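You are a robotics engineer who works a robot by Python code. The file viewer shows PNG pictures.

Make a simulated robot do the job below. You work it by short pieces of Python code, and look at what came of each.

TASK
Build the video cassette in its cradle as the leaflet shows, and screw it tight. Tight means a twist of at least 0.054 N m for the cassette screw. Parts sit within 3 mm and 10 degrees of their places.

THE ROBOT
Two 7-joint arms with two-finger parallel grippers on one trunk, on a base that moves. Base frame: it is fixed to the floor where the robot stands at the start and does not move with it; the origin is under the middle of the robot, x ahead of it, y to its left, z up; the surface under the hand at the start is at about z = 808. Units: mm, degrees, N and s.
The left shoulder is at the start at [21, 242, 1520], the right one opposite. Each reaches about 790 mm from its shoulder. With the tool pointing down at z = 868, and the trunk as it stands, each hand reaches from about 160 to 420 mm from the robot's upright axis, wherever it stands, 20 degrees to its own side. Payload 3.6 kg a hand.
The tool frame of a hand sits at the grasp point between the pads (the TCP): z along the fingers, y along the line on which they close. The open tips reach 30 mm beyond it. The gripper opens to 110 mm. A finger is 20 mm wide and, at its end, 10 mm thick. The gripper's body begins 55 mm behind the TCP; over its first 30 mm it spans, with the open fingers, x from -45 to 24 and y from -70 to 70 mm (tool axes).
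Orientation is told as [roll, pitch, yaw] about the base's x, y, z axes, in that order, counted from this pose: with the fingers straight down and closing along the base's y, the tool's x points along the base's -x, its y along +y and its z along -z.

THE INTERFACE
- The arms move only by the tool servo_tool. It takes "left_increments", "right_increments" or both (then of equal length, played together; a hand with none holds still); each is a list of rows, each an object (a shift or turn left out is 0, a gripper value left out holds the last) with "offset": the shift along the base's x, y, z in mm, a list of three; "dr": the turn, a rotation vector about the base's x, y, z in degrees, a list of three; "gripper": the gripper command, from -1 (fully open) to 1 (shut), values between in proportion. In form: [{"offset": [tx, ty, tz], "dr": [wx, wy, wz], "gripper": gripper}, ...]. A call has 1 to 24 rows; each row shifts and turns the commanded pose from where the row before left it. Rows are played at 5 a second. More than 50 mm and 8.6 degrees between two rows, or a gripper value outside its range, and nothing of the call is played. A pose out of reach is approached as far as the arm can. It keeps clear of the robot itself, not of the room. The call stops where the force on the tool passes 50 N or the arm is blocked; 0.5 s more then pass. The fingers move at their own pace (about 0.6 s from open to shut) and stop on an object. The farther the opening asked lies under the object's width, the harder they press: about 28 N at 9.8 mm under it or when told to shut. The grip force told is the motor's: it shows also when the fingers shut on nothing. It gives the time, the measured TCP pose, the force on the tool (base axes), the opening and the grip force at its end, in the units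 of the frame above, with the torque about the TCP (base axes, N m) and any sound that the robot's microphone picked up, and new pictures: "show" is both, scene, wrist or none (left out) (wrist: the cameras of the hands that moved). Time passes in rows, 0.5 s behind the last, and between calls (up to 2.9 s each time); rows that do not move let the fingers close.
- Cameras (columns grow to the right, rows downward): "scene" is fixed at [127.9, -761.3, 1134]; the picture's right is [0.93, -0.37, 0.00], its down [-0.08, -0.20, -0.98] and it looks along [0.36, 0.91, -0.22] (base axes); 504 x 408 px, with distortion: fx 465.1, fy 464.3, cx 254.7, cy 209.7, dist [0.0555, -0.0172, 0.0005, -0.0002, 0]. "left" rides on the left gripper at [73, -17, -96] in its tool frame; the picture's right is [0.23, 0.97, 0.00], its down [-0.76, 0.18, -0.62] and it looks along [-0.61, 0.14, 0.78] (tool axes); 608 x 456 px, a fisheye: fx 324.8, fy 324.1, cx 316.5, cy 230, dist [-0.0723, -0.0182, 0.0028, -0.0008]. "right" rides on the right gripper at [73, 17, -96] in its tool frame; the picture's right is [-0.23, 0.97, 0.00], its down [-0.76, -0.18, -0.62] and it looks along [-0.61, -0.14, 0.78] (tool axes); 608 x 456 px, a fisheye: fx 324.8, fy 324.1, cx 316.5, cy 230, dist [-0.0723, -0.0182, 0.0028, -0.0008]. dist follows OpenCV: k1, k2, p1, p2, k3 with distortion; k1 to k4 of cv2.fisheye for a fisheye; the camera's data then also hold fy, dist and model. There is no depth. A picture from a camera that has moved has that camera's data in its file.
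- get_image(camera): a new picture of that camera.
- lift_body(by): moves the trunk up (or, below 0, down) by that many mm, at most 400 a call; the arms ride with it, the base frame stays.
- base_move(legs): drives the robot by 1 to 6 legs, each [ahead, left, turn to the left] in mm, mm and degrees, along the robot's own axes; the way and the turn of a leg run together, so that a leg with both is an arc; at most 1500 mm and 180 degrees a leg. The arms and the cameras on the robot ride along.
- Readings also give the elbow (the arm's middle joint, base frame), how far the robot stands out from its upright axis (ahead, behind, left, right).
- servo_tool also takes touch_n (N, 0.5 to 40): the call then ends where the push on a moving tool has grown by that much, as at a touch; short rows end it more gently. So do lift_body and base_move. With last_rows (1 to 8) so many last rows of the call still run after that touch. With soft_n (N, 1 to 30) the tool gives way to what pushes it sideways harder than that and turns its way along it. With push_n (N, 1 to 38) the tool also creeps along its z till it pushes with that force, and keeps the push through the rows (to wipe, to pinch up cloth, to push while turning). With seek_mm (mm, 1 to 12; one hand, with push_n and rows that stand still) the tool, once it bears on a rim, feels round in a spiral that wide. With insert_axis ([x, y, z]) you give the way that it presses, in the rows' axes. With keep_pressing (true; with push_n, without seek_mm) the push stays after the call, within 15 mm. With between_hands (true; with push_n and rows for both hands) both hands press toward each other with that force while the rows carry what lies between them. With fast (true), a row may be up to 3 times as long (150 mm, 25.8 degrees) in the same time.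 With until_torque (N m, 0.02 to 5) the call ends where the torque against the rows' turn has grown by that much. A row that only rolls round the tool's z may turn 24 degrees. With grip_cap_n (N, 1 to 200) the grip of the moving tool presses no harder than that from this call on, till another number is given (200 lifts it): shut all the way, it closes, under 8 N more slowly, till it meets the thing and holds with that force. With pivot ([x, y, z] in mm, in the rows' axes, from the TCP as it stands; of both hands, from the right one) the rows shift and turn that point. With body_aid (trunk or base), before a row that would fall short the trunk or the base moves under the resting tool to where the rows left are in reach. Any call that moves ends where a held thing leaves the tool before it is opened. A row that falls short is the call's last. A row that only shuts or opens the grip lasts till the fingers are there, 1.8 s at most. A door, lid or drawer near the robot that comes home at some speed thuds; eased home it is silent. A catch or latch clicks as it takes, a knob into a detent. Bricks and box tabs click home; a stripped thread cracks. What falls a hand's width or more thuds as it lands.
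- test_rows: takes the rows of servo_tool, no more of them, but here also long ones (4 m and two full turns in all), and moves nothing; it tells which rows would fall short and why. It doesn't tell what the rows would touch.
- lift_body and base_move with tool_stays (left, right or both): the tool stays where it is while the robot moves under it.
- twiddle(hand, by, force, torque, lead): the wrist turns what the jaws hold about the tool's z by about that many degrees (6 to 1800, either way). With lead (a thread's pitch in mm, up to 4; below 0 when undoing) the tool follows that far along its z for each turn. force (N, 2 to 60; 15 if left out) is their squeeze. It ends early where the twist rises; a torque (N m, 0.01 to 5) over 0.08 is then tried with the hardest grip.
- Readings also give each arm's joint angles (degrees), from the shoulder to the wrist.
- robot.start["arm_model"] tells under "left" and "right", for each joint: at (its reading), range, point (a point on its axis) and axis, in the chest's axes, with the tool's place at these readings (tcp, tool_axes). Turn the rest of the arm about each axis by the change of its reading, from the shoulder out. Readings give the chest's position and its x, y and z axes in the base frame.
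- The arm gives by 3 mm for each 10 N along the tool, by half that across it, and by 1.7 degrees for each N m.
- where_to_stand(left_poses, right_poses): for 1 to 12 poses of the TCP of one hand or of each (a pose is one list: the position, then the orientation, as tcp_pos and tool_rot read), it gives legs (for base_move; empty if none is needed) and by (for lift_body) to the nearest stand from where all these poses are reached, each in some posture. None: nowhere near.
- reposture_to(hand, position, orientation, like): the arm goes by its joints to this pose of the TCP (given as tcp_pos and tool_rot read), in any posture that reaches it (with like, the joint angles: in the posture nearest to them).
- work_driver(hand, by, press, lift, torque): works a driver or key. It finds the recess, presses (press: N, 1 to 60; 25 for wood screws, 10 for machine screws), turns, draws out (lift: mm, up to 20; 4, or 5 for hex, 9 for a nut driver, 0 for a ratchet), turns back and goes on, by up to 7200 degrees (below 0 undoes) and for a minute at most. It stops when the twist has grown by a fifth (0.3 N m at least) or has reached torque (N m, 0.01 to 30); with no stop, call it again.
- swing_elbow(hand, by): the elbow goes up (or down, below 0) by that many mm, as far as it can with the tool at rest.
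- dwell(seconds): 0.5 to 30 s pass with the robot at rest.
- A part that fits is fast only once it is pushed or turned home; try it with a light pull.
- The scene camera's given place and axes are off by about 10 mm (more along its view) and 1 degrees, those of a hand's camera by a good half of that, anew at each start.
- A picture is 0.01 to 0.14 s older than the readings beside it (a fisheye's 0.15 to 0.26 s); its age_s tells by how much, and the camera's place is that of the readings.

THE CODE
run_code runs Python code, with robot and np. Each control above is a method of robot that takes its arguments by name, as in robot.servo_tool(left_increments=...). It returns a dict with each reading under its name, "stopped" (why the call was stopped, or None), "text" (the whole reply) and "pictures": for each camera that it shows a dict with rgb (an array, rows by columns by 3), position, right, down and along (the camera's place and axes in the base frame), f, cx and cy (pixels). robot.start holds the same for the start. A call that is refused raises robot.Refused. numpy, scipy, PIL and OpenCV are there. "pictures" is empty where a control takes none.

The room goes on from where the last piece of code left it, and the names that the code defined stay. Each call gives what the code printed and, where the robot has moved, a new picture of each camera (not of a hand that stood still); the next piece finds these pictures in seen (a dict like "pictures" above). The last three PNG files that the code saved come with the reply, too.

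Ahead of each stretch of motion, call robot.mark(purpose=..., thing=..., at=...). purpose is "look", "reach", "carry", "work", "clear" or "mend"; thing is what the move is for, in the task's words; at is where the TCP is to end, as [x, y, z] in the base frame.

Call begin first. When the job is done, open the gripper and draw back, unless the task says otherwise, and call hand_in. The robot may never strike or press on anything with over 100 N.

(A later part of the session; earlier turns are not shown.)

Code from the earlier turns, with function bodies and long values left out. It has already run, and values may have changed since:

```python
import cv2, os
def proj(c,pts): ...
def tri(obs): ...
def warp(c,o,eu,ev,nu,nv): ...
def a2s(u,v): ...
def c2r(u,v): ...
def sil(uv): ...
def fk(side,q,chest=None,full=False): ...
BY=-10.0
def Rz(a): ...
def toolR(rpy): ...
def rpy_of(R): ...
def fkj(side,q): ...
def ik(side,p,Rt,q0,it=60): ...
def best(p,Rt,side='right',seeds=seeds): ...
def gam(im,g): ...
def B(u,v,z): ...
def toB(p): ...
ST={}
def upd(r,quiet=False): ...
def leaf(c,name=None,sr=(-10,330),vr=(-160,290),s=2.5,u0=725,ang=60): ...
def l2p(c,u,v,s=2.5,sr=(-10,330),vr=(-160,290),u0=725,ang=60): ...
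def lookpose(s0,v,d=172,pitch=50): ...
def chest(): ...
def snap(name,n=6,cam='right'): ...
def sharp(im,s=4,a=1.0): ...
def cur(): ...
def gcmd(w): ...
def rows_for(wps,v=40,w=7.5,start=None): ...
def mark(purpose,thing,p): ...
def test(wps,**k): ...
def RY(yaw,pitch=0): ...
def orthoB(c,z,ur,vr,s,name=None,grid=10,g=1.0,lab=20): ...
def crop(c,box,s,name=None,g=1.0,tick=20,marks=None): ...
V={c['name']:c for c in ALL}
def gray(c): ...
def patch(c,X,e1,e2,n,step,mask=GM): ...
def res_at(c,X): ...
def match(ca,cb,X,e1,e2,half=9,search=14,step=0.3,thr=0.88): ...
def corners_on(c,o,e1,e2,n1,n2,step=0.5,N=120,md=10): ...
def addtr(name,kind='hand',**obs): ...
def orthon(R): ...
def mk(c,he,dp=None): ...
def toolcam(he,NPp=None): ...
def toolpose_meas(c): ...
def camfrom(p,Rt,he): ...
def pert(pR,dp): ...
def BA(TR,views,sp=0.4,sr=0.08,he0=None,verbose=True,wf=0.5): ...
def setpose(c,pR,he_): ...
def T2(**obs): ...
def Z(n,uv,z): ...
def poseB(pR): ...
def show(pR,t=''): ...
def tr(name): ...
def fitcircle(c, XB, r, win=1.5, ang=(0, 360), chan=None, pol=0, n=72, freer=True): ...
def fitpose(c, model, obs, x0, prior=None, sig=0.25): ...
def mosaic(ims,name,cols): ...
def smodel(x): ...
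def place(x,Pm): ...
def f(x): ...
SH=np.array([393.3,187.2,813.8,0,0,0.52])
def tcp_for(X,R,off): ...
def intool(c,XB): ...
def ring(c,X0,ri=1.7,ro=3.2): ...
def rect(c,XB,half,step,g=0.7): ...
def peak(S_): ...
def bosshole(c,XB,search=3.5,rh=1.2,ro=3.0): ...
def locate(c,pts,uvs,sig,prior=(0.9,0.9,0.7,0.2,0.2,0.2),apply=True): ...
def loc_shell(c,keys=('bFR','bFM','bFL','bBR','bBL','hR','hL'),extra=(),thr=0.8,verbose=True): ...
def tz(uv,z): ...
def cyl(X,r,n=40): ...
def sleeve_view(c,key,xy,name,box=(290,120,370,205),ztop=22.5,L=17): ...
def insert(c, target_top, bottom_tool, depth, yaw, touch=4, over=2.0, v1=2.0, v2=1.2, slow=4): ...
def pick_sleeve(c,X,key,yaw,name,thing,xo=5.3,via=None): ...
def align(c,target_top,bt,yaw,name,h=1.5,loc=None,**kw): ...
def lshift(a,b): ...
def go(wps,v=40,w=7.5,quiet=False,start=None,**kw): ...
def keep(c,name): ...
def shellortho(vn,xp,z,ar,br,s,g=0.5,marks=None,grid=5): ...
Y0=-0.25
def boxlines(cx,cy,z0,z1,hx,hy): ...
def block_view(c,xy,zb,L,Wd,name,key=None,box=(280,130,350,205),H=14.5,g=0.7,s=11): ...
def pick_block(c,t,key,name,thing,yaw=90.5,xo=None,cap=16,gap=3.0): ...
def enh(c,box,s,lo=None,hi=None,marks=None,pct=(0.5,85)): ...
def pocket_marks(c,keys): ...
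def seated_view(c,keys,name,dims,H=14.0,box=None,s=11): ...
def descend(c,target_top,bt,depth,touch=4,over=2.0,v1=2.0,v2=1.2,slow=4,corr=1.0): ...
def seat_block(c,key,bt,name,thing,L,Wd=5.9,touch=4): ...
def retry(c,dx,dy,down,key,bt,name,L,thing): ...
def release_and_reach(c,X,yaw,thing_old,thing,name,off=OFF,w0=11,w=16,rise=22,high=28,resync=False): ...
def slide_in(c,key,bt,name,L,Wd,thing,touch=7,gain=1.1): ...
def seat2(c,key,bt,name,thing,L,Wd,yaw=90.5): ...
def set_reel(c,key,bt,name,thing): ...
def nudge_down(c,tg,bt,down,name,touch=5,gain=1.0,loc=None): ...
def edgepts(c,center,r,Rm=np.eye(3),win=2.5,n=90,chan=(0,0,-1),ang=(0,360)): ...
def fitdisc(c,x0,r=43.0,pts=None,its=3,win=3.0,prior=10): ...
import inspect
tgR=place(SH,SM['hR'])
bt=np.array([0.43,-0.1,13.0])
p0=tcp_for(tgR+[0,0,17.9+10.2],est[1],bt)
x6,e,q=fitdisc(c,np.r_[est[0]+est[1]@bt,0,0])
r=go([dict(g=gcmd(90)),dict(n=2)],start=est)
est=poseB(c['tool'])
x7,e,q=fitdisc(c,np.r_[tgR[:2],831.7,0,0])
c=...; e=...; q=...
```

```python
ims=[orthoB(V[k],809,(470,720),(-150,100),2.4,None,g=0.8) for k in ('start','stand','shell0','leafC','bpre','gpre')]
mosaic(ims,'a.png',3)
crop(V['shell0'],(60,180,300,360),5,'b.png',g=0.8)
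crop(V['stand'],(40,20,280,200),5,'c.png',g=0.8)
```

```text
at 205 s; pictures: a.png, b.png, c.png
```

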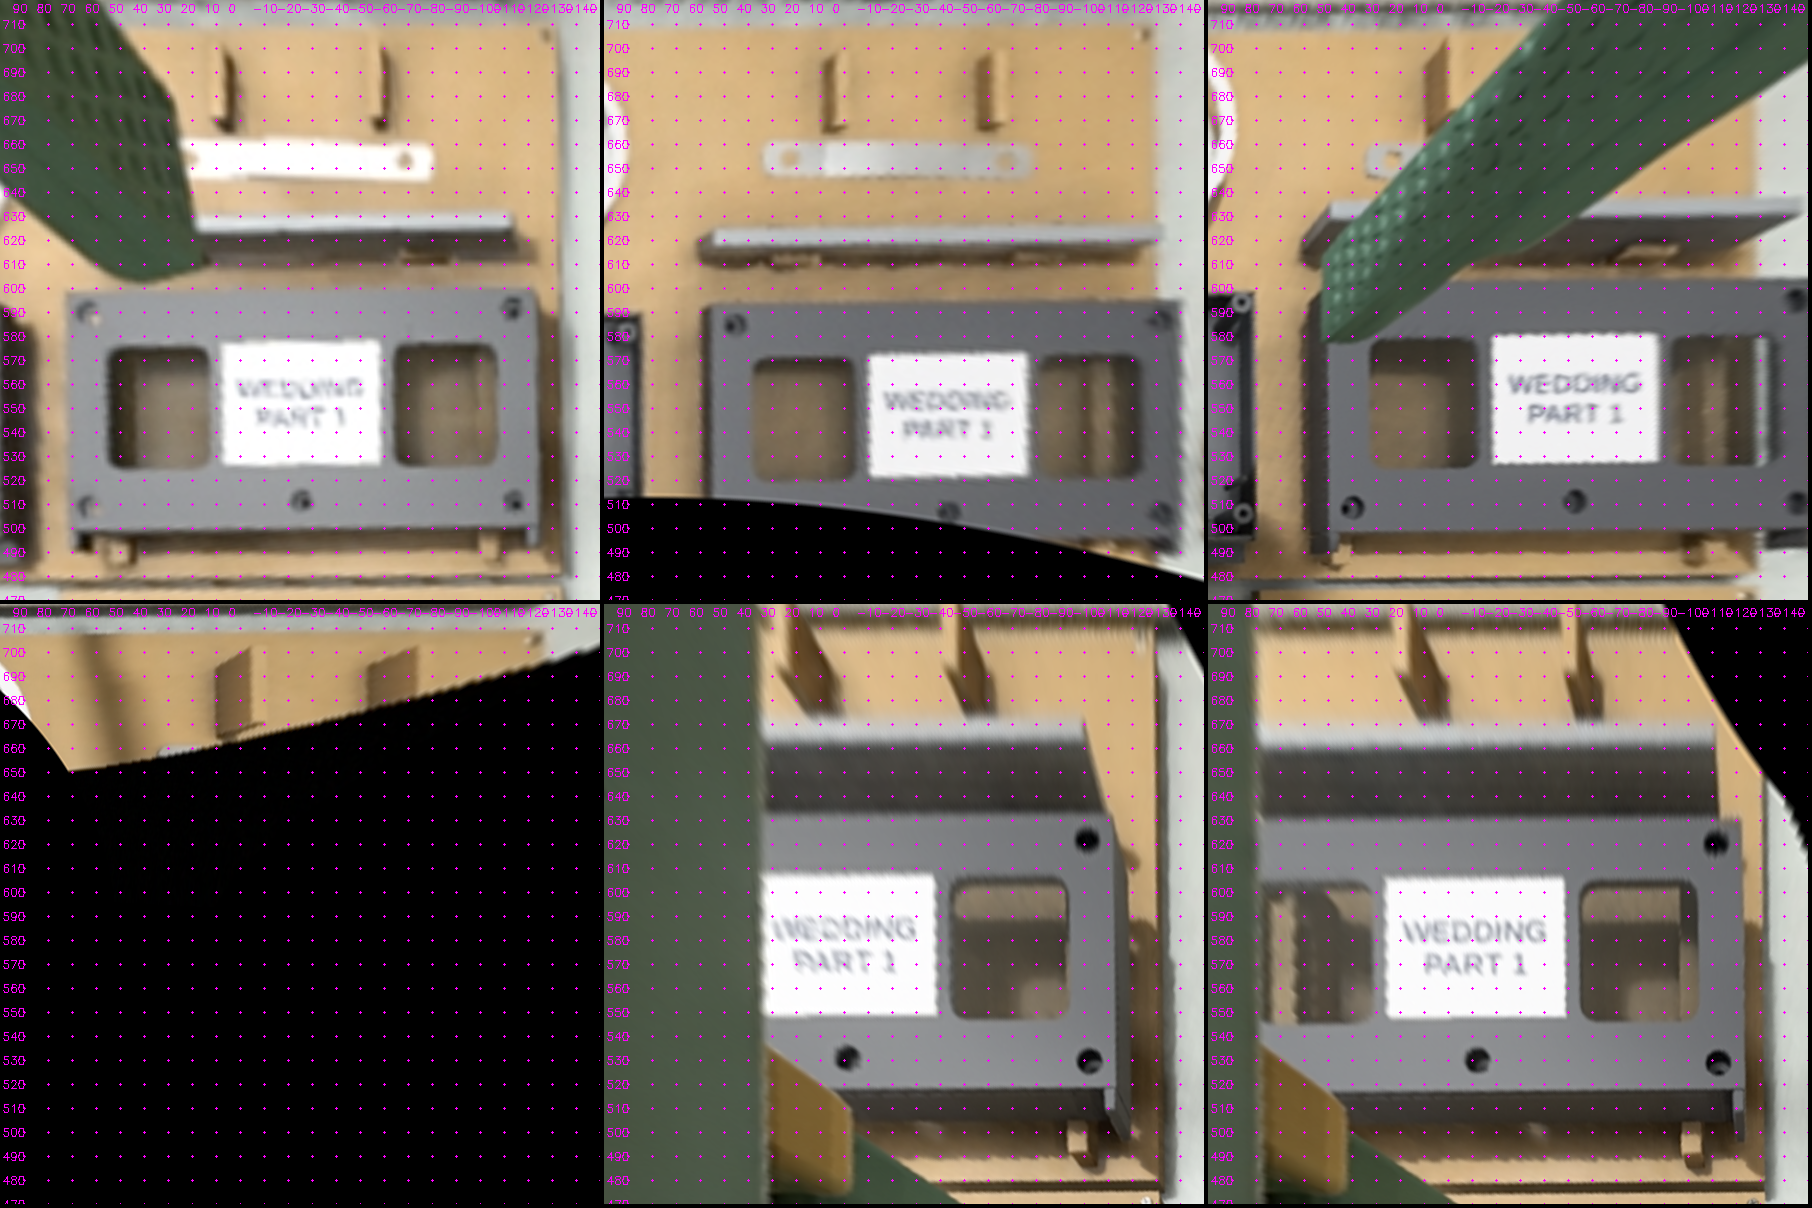

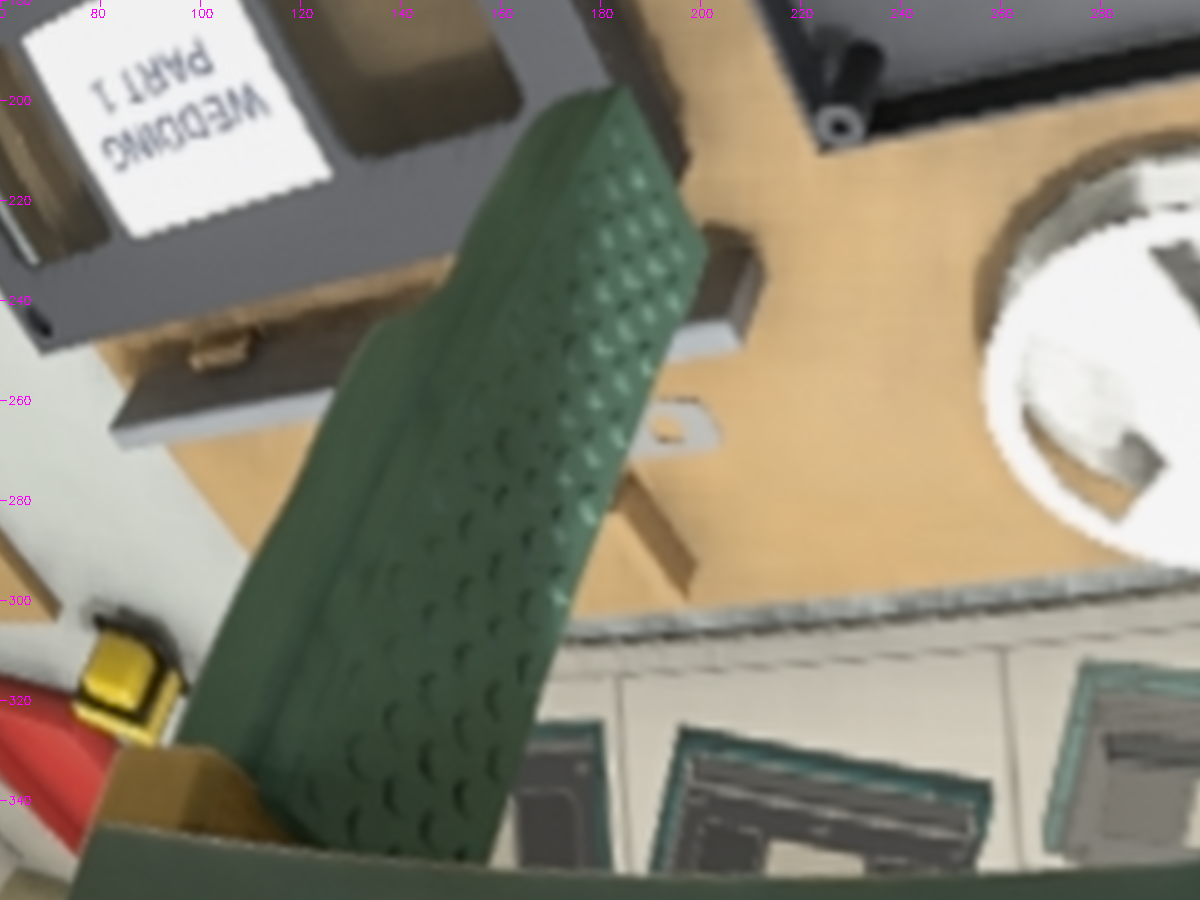

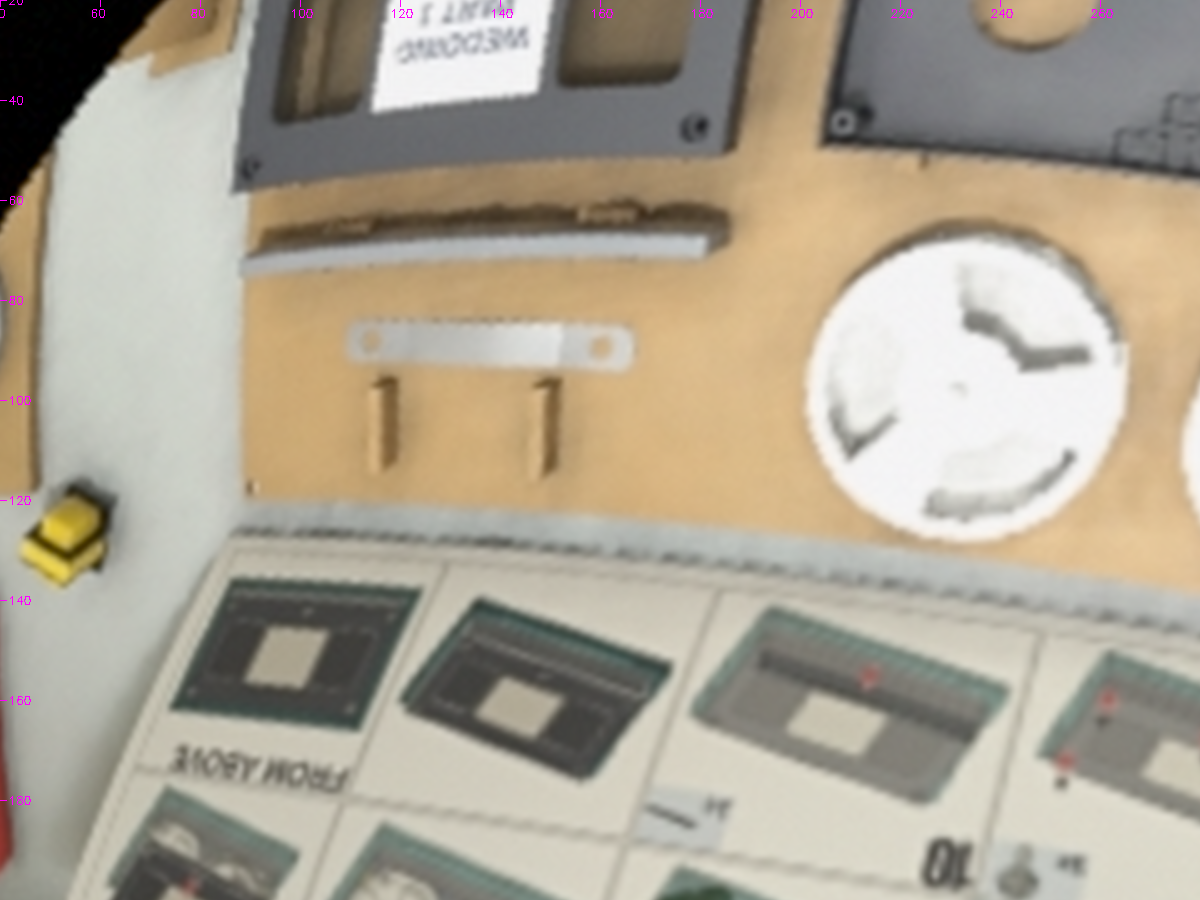

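```python
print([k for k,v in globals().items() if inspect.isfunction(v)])
print(toB(ST['right_elbow']))
test([dict(p=np.array([393.6,142.4,880])),dict(p=np.array([653,-26,880]),R=RY(90.5)),dict(p=np.array([653,-26,838]))])
```

```text
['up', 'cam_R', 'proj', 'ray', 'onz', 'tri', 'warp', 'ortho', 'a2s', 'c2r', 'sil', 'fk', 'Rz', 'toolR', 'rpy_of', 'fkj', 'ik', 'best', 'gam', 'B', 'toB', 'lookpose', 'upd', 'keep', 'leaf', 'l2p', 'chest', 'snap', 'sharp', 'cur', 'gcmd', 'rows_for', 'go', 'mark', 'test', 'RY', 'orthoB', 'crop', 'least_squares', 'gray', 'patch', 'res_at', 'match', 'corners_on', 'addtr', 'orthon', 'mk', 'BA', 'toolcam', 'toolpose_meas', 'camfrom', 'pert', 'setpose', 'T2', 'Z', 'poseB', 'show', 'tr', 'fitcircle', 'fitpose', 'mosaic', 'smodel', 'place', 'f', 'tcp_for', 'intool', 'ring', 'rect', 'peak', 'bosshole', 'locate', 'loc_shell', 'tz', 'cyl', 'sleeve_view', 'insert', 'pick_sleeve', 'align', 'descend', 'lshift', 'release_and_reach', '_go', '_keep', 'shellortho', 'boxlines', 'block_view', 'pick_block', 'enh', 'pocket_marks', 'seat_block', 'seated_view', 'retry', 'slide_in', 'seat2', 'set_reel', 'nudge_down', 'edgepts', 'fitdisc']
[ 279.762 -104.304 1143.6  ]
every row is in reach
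at 205 s; pictures: scene
```

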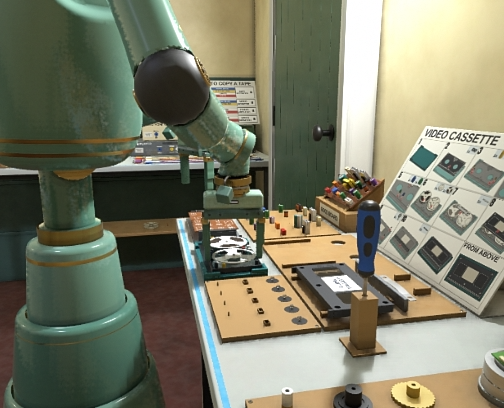

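```python
REEL_R=x7.copy()
c=V['e_rel'];est=poseB(c['tool']);p=est[0]
mark('clear','empty reel',p+[0,0,22])
rows1=[dict(p=p+[0,0,8],v=8),dict(p=p+[0,0,22],v=15)]
r=go(rows1,start=est,quiet=True)
pt=np.array([653,-26,850.]);mark('reach','leaf spring',pt)
r=go([dict(p=np.array([630,-12,884.]),R=RY(90.5),g=gcmd(30),v=42),dict(p=pt+[-2,1,22],v=20),dict(p=pt+[0,0,4],v=10),dict(p=pt,v=2),dict(n=1)],start=(p+[0,0,22],est[1]))
c=snap('sp_pre');show(poseB(c['tool']));print(toB(ST['right_elbow']))
crop(c,(0,0,608,456),2,'a.png',g=0.8)
orthoB(c,807.5,(600,710),(-100,60),7,'b.png',g=1.0)
```

```text
stop None | t 208.8 | R [651.8 -27.7 849.5] [-0.2 -0.1 80.7] F [-0.5, 0.4, -0.2] open 29.5 grip 0.1 q [ 26.  42. -30.  44.  76. -76. -59.]
 [652.24 -26.5  849.82] [-0.13 -0.04 90.73]
[ 399.41   -50.917 1181.5  ]
at 209 s; pictures: scene, right, a.png, b.png
```

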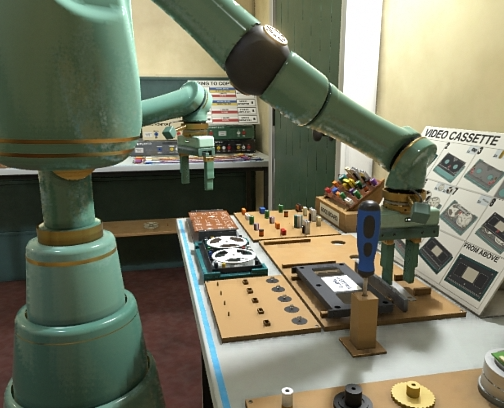

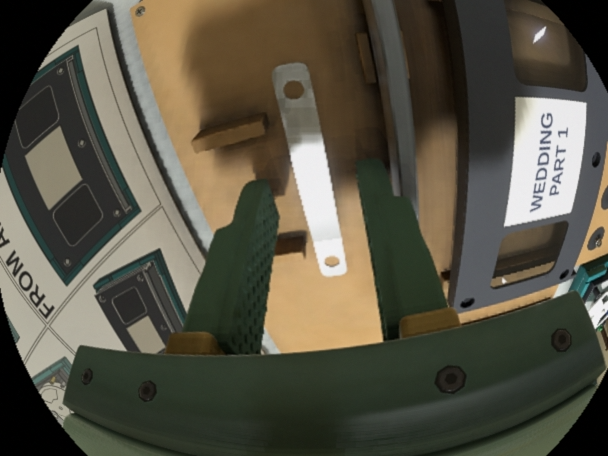

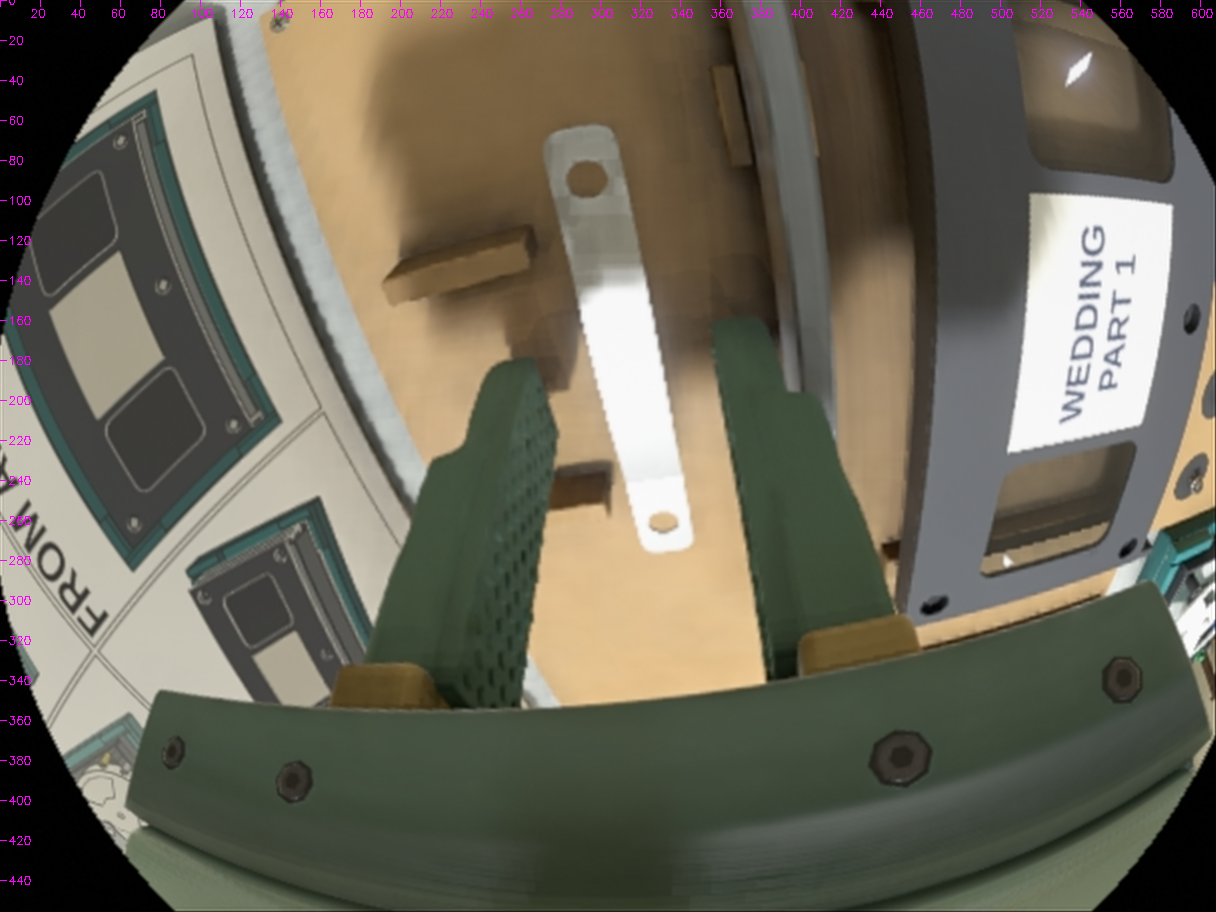

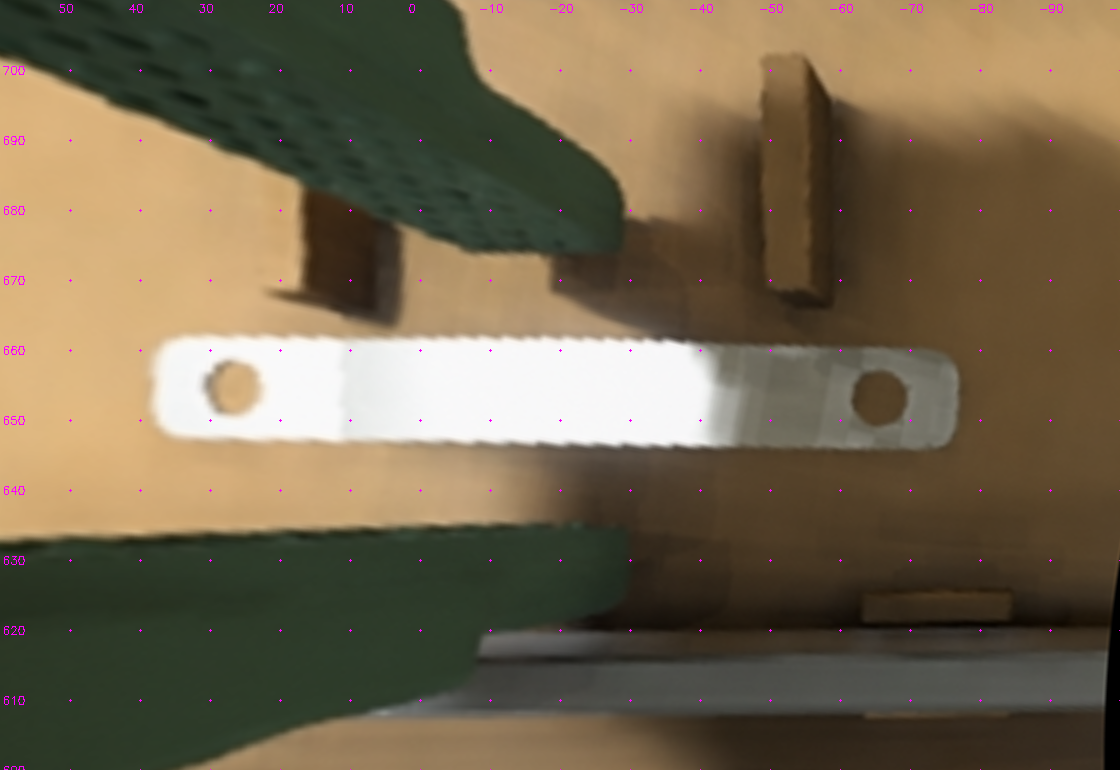

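```python
c=V['sp_pre']
def edgeprof(c,P0,dirv,win,chan=(-1,0,1),n=81):
    d=np.linspace(-win,win,n);pts=(np.asarray(P0)[None]+d[:,None]*np.asarray(dirv)[None])@Rz(BY).T
    m=proj(c,pts).astype(np.float32);f=np.asarray(c['f32'],np.float32)
    pr=cv2.remap(f,m[None,:,0],m[None,:,1],cv2.INTER_CUBIC)[0];return d,pr
for z in (807.5,809,810.5):
    A,ra,ea=fitcircle(c,[653.2,-65.6-(z-807.5)*0.22,z],3.8,1.2);Bq,rb,eb=fitcircle(c,[654.6,26.7-(z-807.5)*0.97,z],3.8,1.2)
    print(z,np.round(A,2),round(ra,2),round(ea,2),np.round(Bq,2),round(rb,2),round(eb,2),np.linalg.norm(A-Bq))
for v in range(-72,36,6):
    d,pr=edgeprof(c,[653.7,v,810.5],[1,0,0],11,n=221);s=pr[:,2];g=np.gradient(cv2.GaussianBlur(s[:,None],(1,9),2)[:,0])
    i=g[:110].argmax();j=110+g[110:].argmin();print(v,round(653.7+d[i],2),round(653.7+d[j],2),round(d[j]-d[i],2),int(s[110]))
crop(c,(250,40,380,300),6,'a.png',g=1.5)
```

```text
807.5 [653.17 -65.55 807.5 ] 4.0 0.07 [654.65  26.78 807.5 ] 4.0 0.09 92.3470445274787
809 [652.97 -65.88 809.  ] 3.95 0.07 [654.45  25.38 809.  ] 3.96 0.09 91.2709373823576
810.5 [652.79 -66.22 810.5 ] 3.91 0.06 [654.2   23.91 810.5 ] 3.9 0.1 90.14808578632383
-72 645.7 659.8 14.1 105
-66 645.7 659.8 14.1 38
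-60 645.8 659.9 14.1 103
-54 645.9 660.0 14.1 88
-48 646.1 660.2 14.1 110
-42 646.2 660.3 14.1 240
-36 646.1 660.8 14.7 247
-30 646.2 660.8 14.6 248
-24 646.4 661.0 14.6 248
-18 646.3 661.2 14.9 248
-12 646.6 661.2 14.6 248
-6 646.9 661.2 14.3 248
0 646.8 661.1 14.3 243
6 646.8 661.0 14.2 234
12 647.0 661.2 14.2 249
18 647.1 661.3 14.2 248
24 647.3 661.2 13.9 121
30 647.4 661.4 14.0 246
at 209 s; pictures: a.png
```

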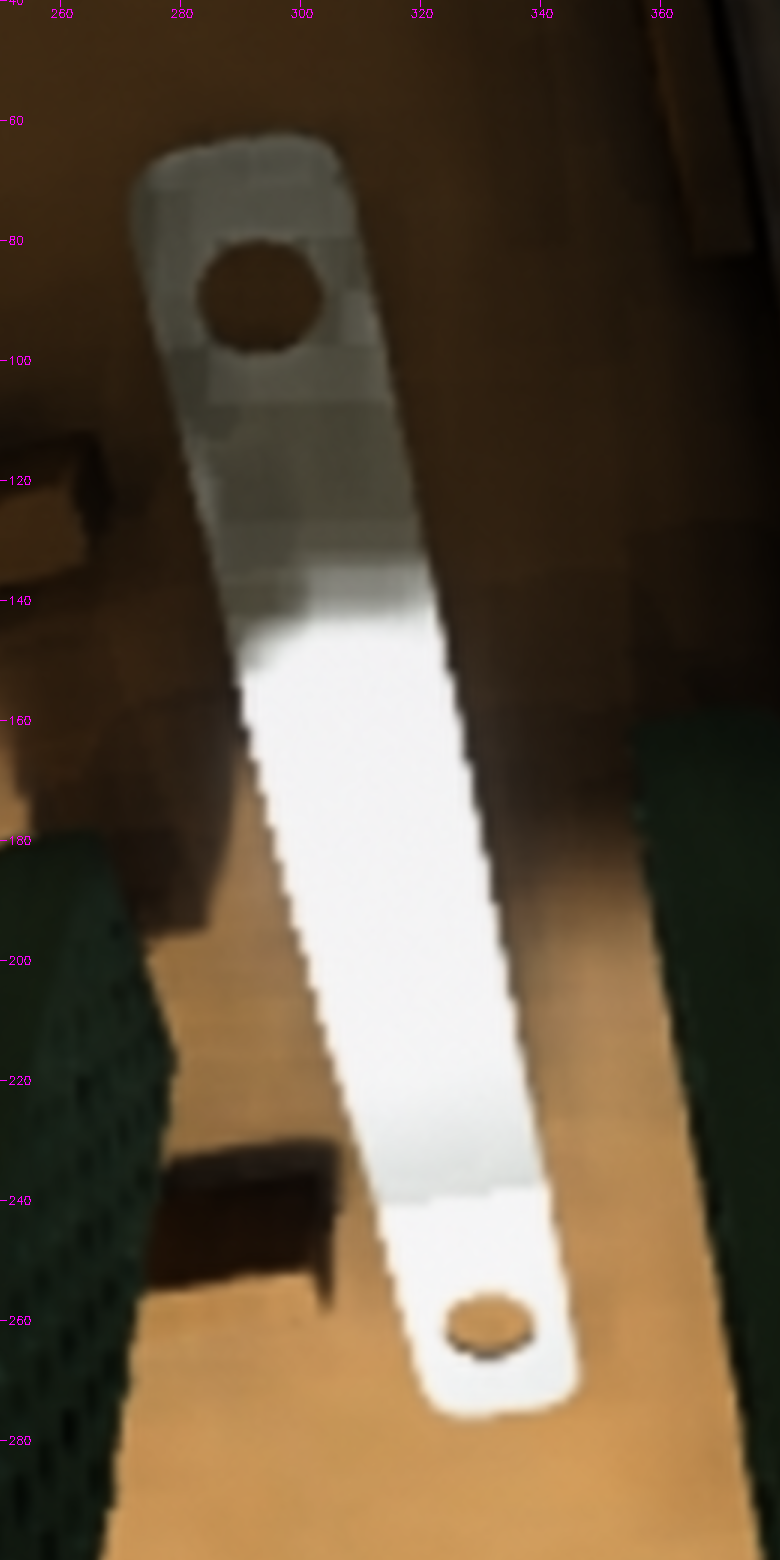

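```python
c=V['sp_pre'];est=poseB(c['tool']);R=RY(89.2)
SPc=np.array([653.48,-21.25,809.7]);pg=tcp_for(SPc,R,[0,Y0,30]);print(pg)
mark('reach','leaf spring',pg)
r=go([dict(p=pg+[0,0,5],R=R,g=gcmd(22),v=4),dict(p=pg+[0,0,2],v=1.5),dict(p=pg-[0,0,3],v=0.8)],start=est,touch_n=4.5)
def spring_fit(c,X0,yaw=0.0,z=None,win=1.5,verbose=True):
    # holes of the spring; level spring, spacing 90
    X0=np.array(X0,float);d=np.array([-np.sin(np.radians(yaw)),np.cos(np.radians(yaw)),0]);o=toB(c['position'])
    A,Bq=X0-45*d,X0+45*d
    for it in range(2):
        A,ra,ea=fitcircle(c,A,3.9,win if it==0 else 0.9);Bq,rb,eb=fitcircle(c,Bq,3.9,win if it==0 else 0.9)
        s=89.94/np.linalg.norm(A-Bq);A=o+(A-o)*s;Bq=o+(Bq-o)*s
    if verbose: print('holes',np.round(A,2),np.round(Bq,2),'r',round(ra,2),round(rb,2),'e',round(ea,2),round(eb,2),'tool',np.round(intool(c,A),2),np.round(intool(c,Bq),2))
    return A,Bq
c=snap('sp_low');show(poseB(c['tool']));A,Bq=spring_fit(c,[653.5,-21.2,810.7],-0.9,win=2.0)
crop(c,(180,20,460,330),4,'a.png',g=0.9)
```

```text
[653.23  -21.247 839.7  ]
stop None | t 211.1 | R [652.6 -22.  838.4] [-0.1  0.  79.3] F [-1.1, -0.2, 3.7] open 21.7 grip 0.0 q [ 29.  39. -30.  39.  75. -73. -60.]
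 [653.34 -20.69 838.22] [-0.06  0.01 89.39]
holes [652.85 -66.25 809.47] [654.38  23.68 809.47] r 3.94 3.87 e 0.06 0.07 tool [45.55  0.03 28.76] [-44.39  -0.54  28.75]
at 211 s; pictures: scene, right, a.png
```

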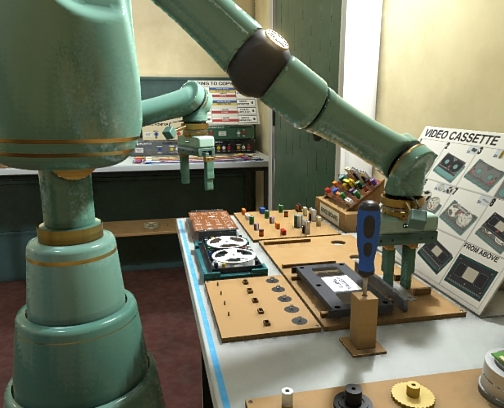

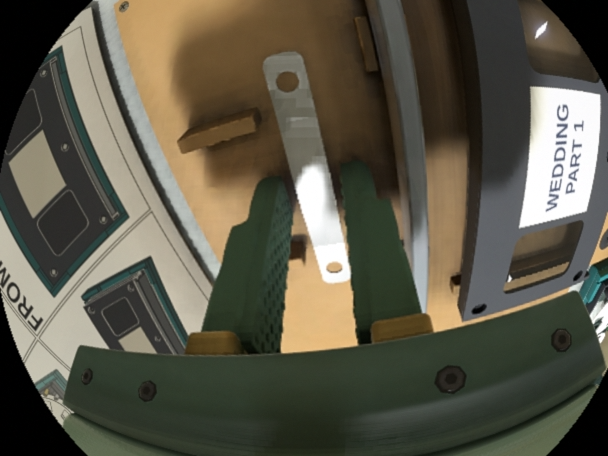

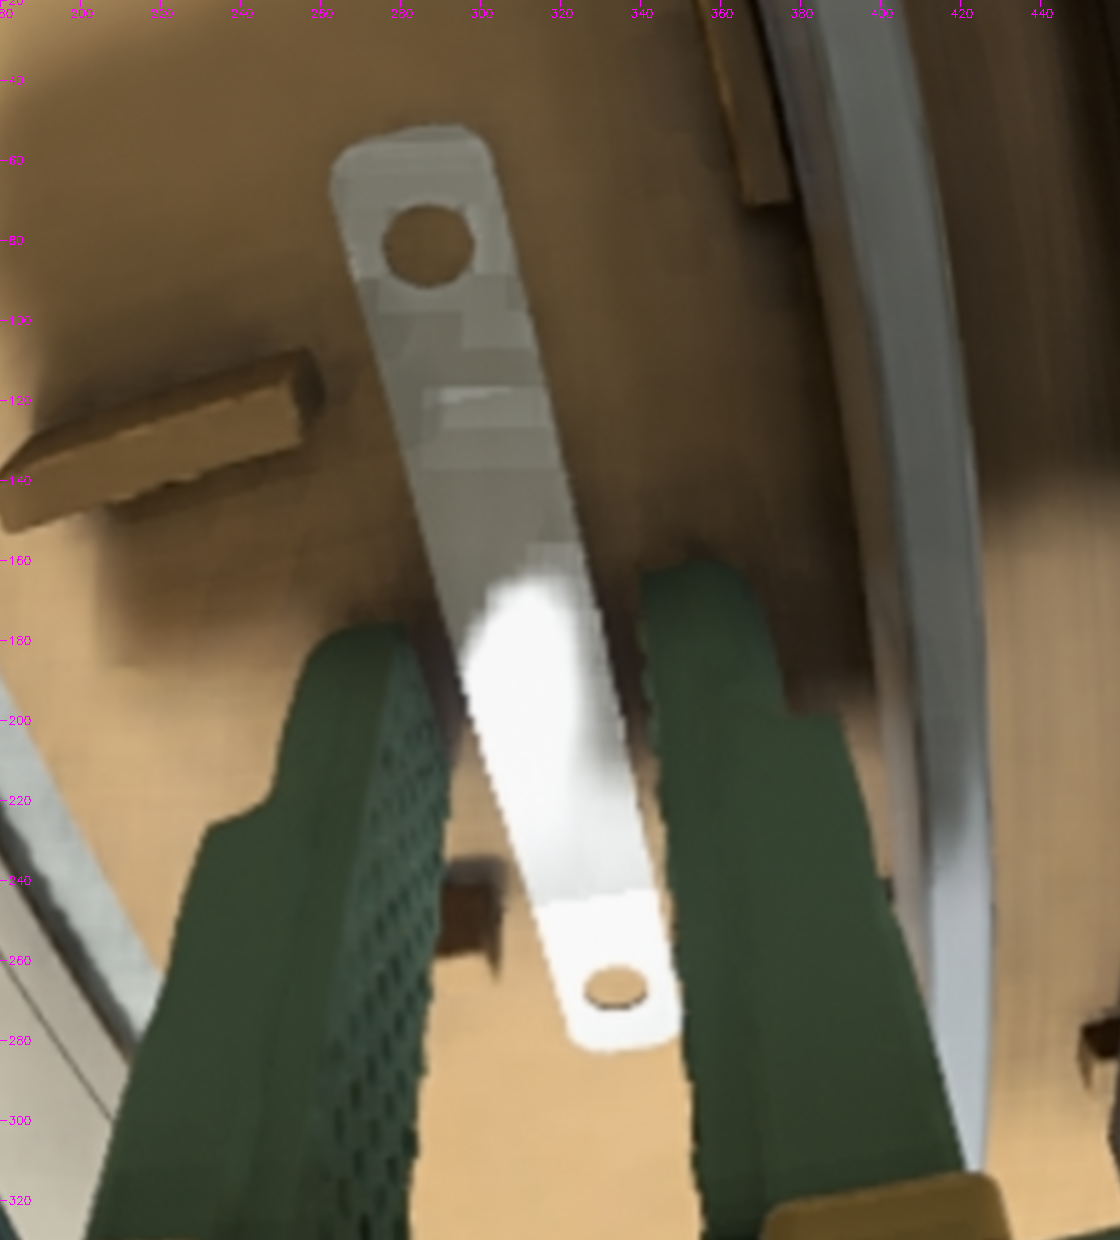

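```python
c=V['sp_low'];est=poseB(c['tool']);p=est[0]
mark('reach','leaf spring',p)
r=go([dict(p=p+[0,0,0.6]),dict(g=1.0),dict(n=3)],start=est,grip_cap_n=9)
c=snap('sp_grip');A,Bq=spring_fit(c,(A+Bq)/2,-0.9)
if 11<ST['right_opening']<15.5:
    mark('carry','leaf spring',place(SH,[0,0,17.7+30+4]))
    r=go([dict(p=p+[0,0,4],v=2),dict(p=p+[0,0,12],v=4)],start=(p+[0,0,0.6],est[1]))
    c=snap('sp_lift');est=poseB(c['tool']);A,Bq=spring_fit(c,est[0]+est[1]@[0.58,-0.25,28.75],-0.9,win=2)
crop(c,(180,20,460,330),4,'a.png',g=0.9)
```

```text
stop None | t 212.9 | R [653.  -21.6 838.4] [ 0.   0.  79.3] F [-2.0, 0.5, 4.6] open 13.7 grip 8.1 q [ 29.  39. -30.  39.  75. -73. -60.]
holes [653.31 -66.03 809.55] [654.02  23.9  809.55] r 3.9 3.99 e 0.07 0.03 tool [45.72 -0.18 28.67] [-44.22   0.07  28.67]
stop None | t 214.0 | R [654.5 -22.5 846.7] [-0.1  0.1 79.3] F [-1.3, 1.2, 0.0] open 13.7 grip 8.0 q [ 27.  41. -30.  44.  75. -75. -57.]
holes [653.64 -66.53 818.31] [654.45  23.41 818.31] r 3.82 3.87 e 0.07 0.02 tool [45.65 -0.22 29.19] [-44.29  -0.01  29.01]
at 214 s; pictures: scene, right, a.png
```

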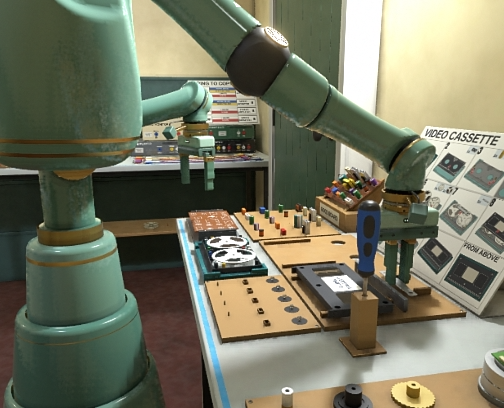

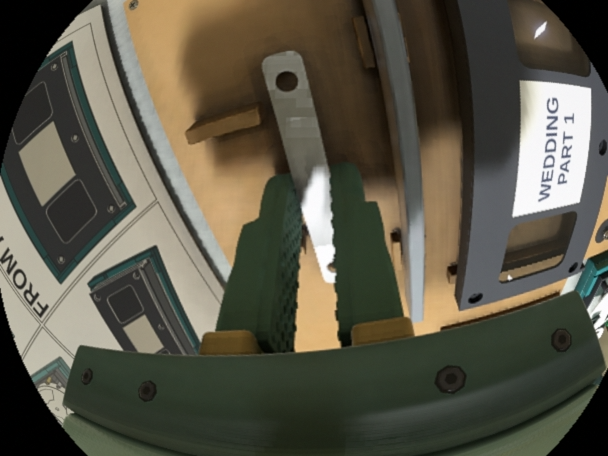

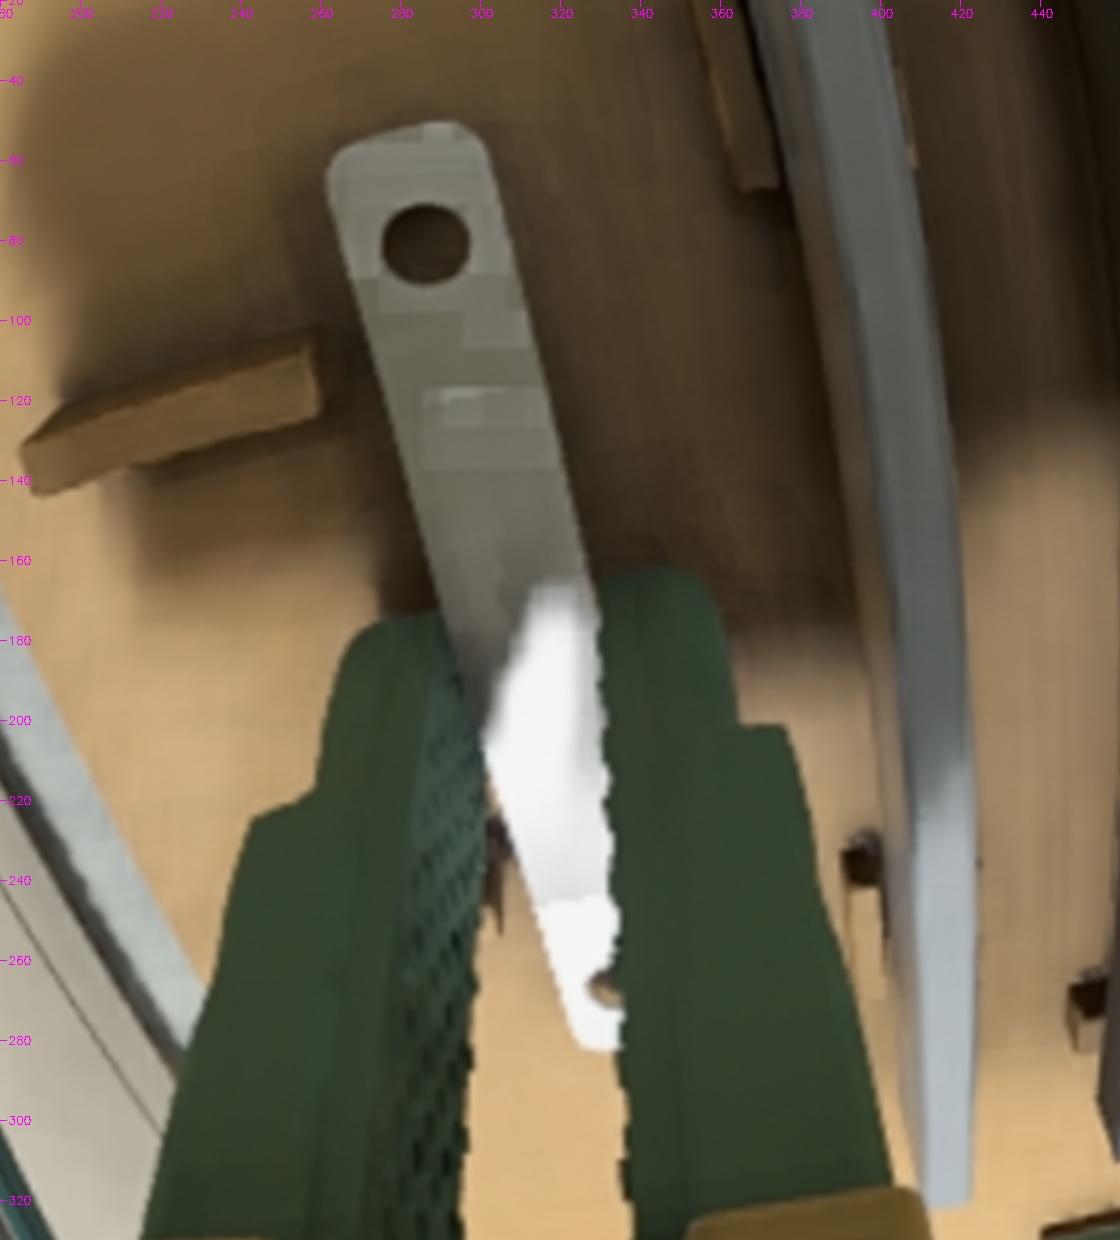

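```python
c=V['sp_lift'];est=poseB(c['tool']);p=est[0];bs=np.array([0.68,-0.2,30.0])
REEL_L=place(SH,[0.64,44.9,17.8]);ctr=np.r_[(REEL_L[:2]+REEL_R[:2])/2,831.5];R=RY(90.2)
ph=tcp_for(ctr+[0,0,4.5],R,bs);print(ph);mark('carry','leaf spring',ph)
r=go([dict(p=p+[0,0,14],v=14),dict(p=p+[-6,4,30],v=18),dict(p=p+[-28,20,36],v=30),dict(p=ph+[28,-22,16],R=R,v=36),dict(p=ph+[5,-4,8],v=20),dict(p=ph+[0,0,2],v=6),dict(p=ph,v=2),dict(n=1)],start=est)
c=snap('sp_hover');loc_shell(c,keys=('bFR','bFM','bFL','bBR','bBL'));est=poseB(c['tool'])
A,Bq=spring_fit(c,est[0]+est[1]@[0.68,-0.2,29.0],0.2,win=1.5);print('err',np.round(ctr-(est[0]+est[1]@bs),2))
crop(c,(100,0,560,350),2.6,'a.png',g=0.9)
```

```text
[393.543 187.642 866.   ]
stop None | t 217.6 | R [393.6 187.  867.5] [ 0.1  0.2 80.3] F [-0.2, 0.4, -1.2] open 13.7 grip 7.7 q [ -0.  37. -43. 108.  55. -97.  10.]
loc [ 0.34  0.15  0.45 -0.03 -0.03  0.11] {'bFM': (0.1, -0.0), 'bFL': (-0.1, 0.0), 'bBR': (-0.0, 0.0)}
tool [393.33 186.98 867.17] [ 0.07  0.15 90.44]
holes [393.87 141.22 838.33] [393.39 231.15 838.33] r 3.8 3.48 e 0.05 0.03 tool [45.69 -0.23 28.97] [-44.25  -0.43  28.73]
err [ 0.25  0.74 -5.67]
at 218 s; pictures: scene, right, a.png
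```

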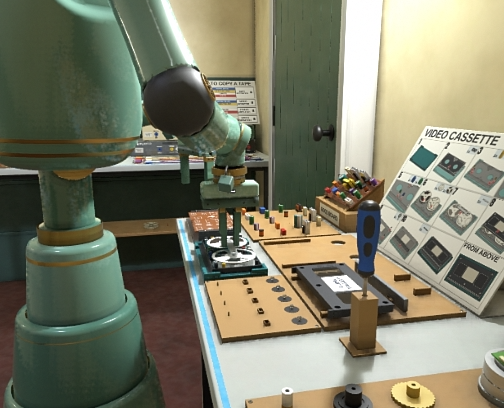

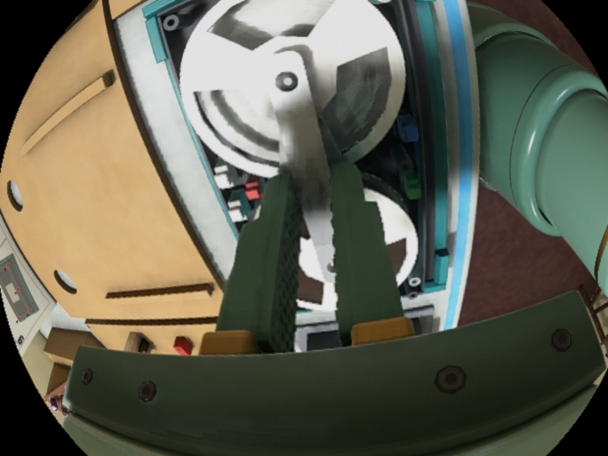

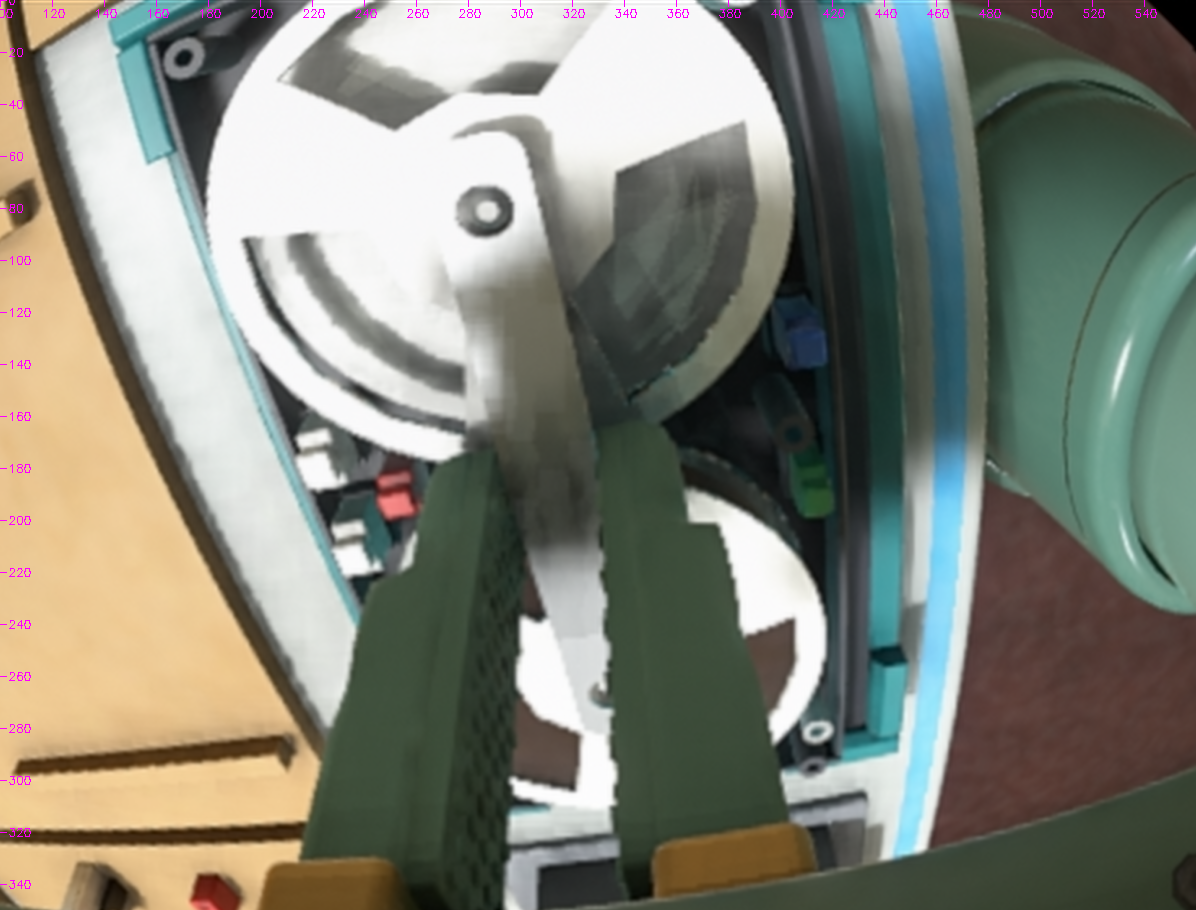

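```python
c=V['sp_hover'];est=poseB(c['tool']);p0=tcp_for(ctr,est[1],bs)
mark('carry','leaf spring',p0)
r=go([dict(p=np.r_[p0[:2],est[0][2]-1.2],n=2),dict(p=p0+[0,0,1.2],v=1.2),dict(p=p0-[0,0,0.5],v=0.6),dict(n=1)],start=est,touch_n=4)
c=snap('sp_in');loc_shell(c,keys=('bFR','bFM','bFL','bBR','bBL'));est=poseB(c['tool'])
A,Bq=spring_fit(c,est[0]+est[1]@[0.68,-0.2,29.0],0.2,win=1.0);print('err',np.round(ctr-(est[0]+est[1]@bs),2),ST.get('right_mean force'))
a=crop(c,(240,30,340,130),7,None,g=1.6);b=crop(c,(280,215,380,315),7,None,g=1.6);mosaic([a,b],'a.png',2)
```

```text
stop stopped in row 9 (right hand): the force on the tool changed by as much as was asked; the commanded pose now lies on the row's line, as far along as the tool got | t 220.0 | R [394.2 186.5 861.2] [ 0.   0.1 80.3] F [0.0, -0.3, 1.7] open 13.7 grip 8.2 q [  0.  36. -43. 107.  54. -96.   9.]
loc [ 0.84  0.94  0.55  0.01 -0.02  0.11] {'bFM': (0.0, 0.0), 'bFL': (0.0, 0.0), 'bBR': (-0.0, 0.0)}
tool [394.76 187.7  861.11] [ 0.02  0.05 90.44]
holes [395.46 142.33 831.16] [396.26 232.27 831.16] r 3.88 2.57 e 0.06 0.16 tool [45.35 -0.37 29.98] [-44.58  -1.86  29.91]
err [-1.2  -0.04  0.39] [-1.69, -0.06, 4.21]
at 220 s; pictures: scene, right, a.png
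```

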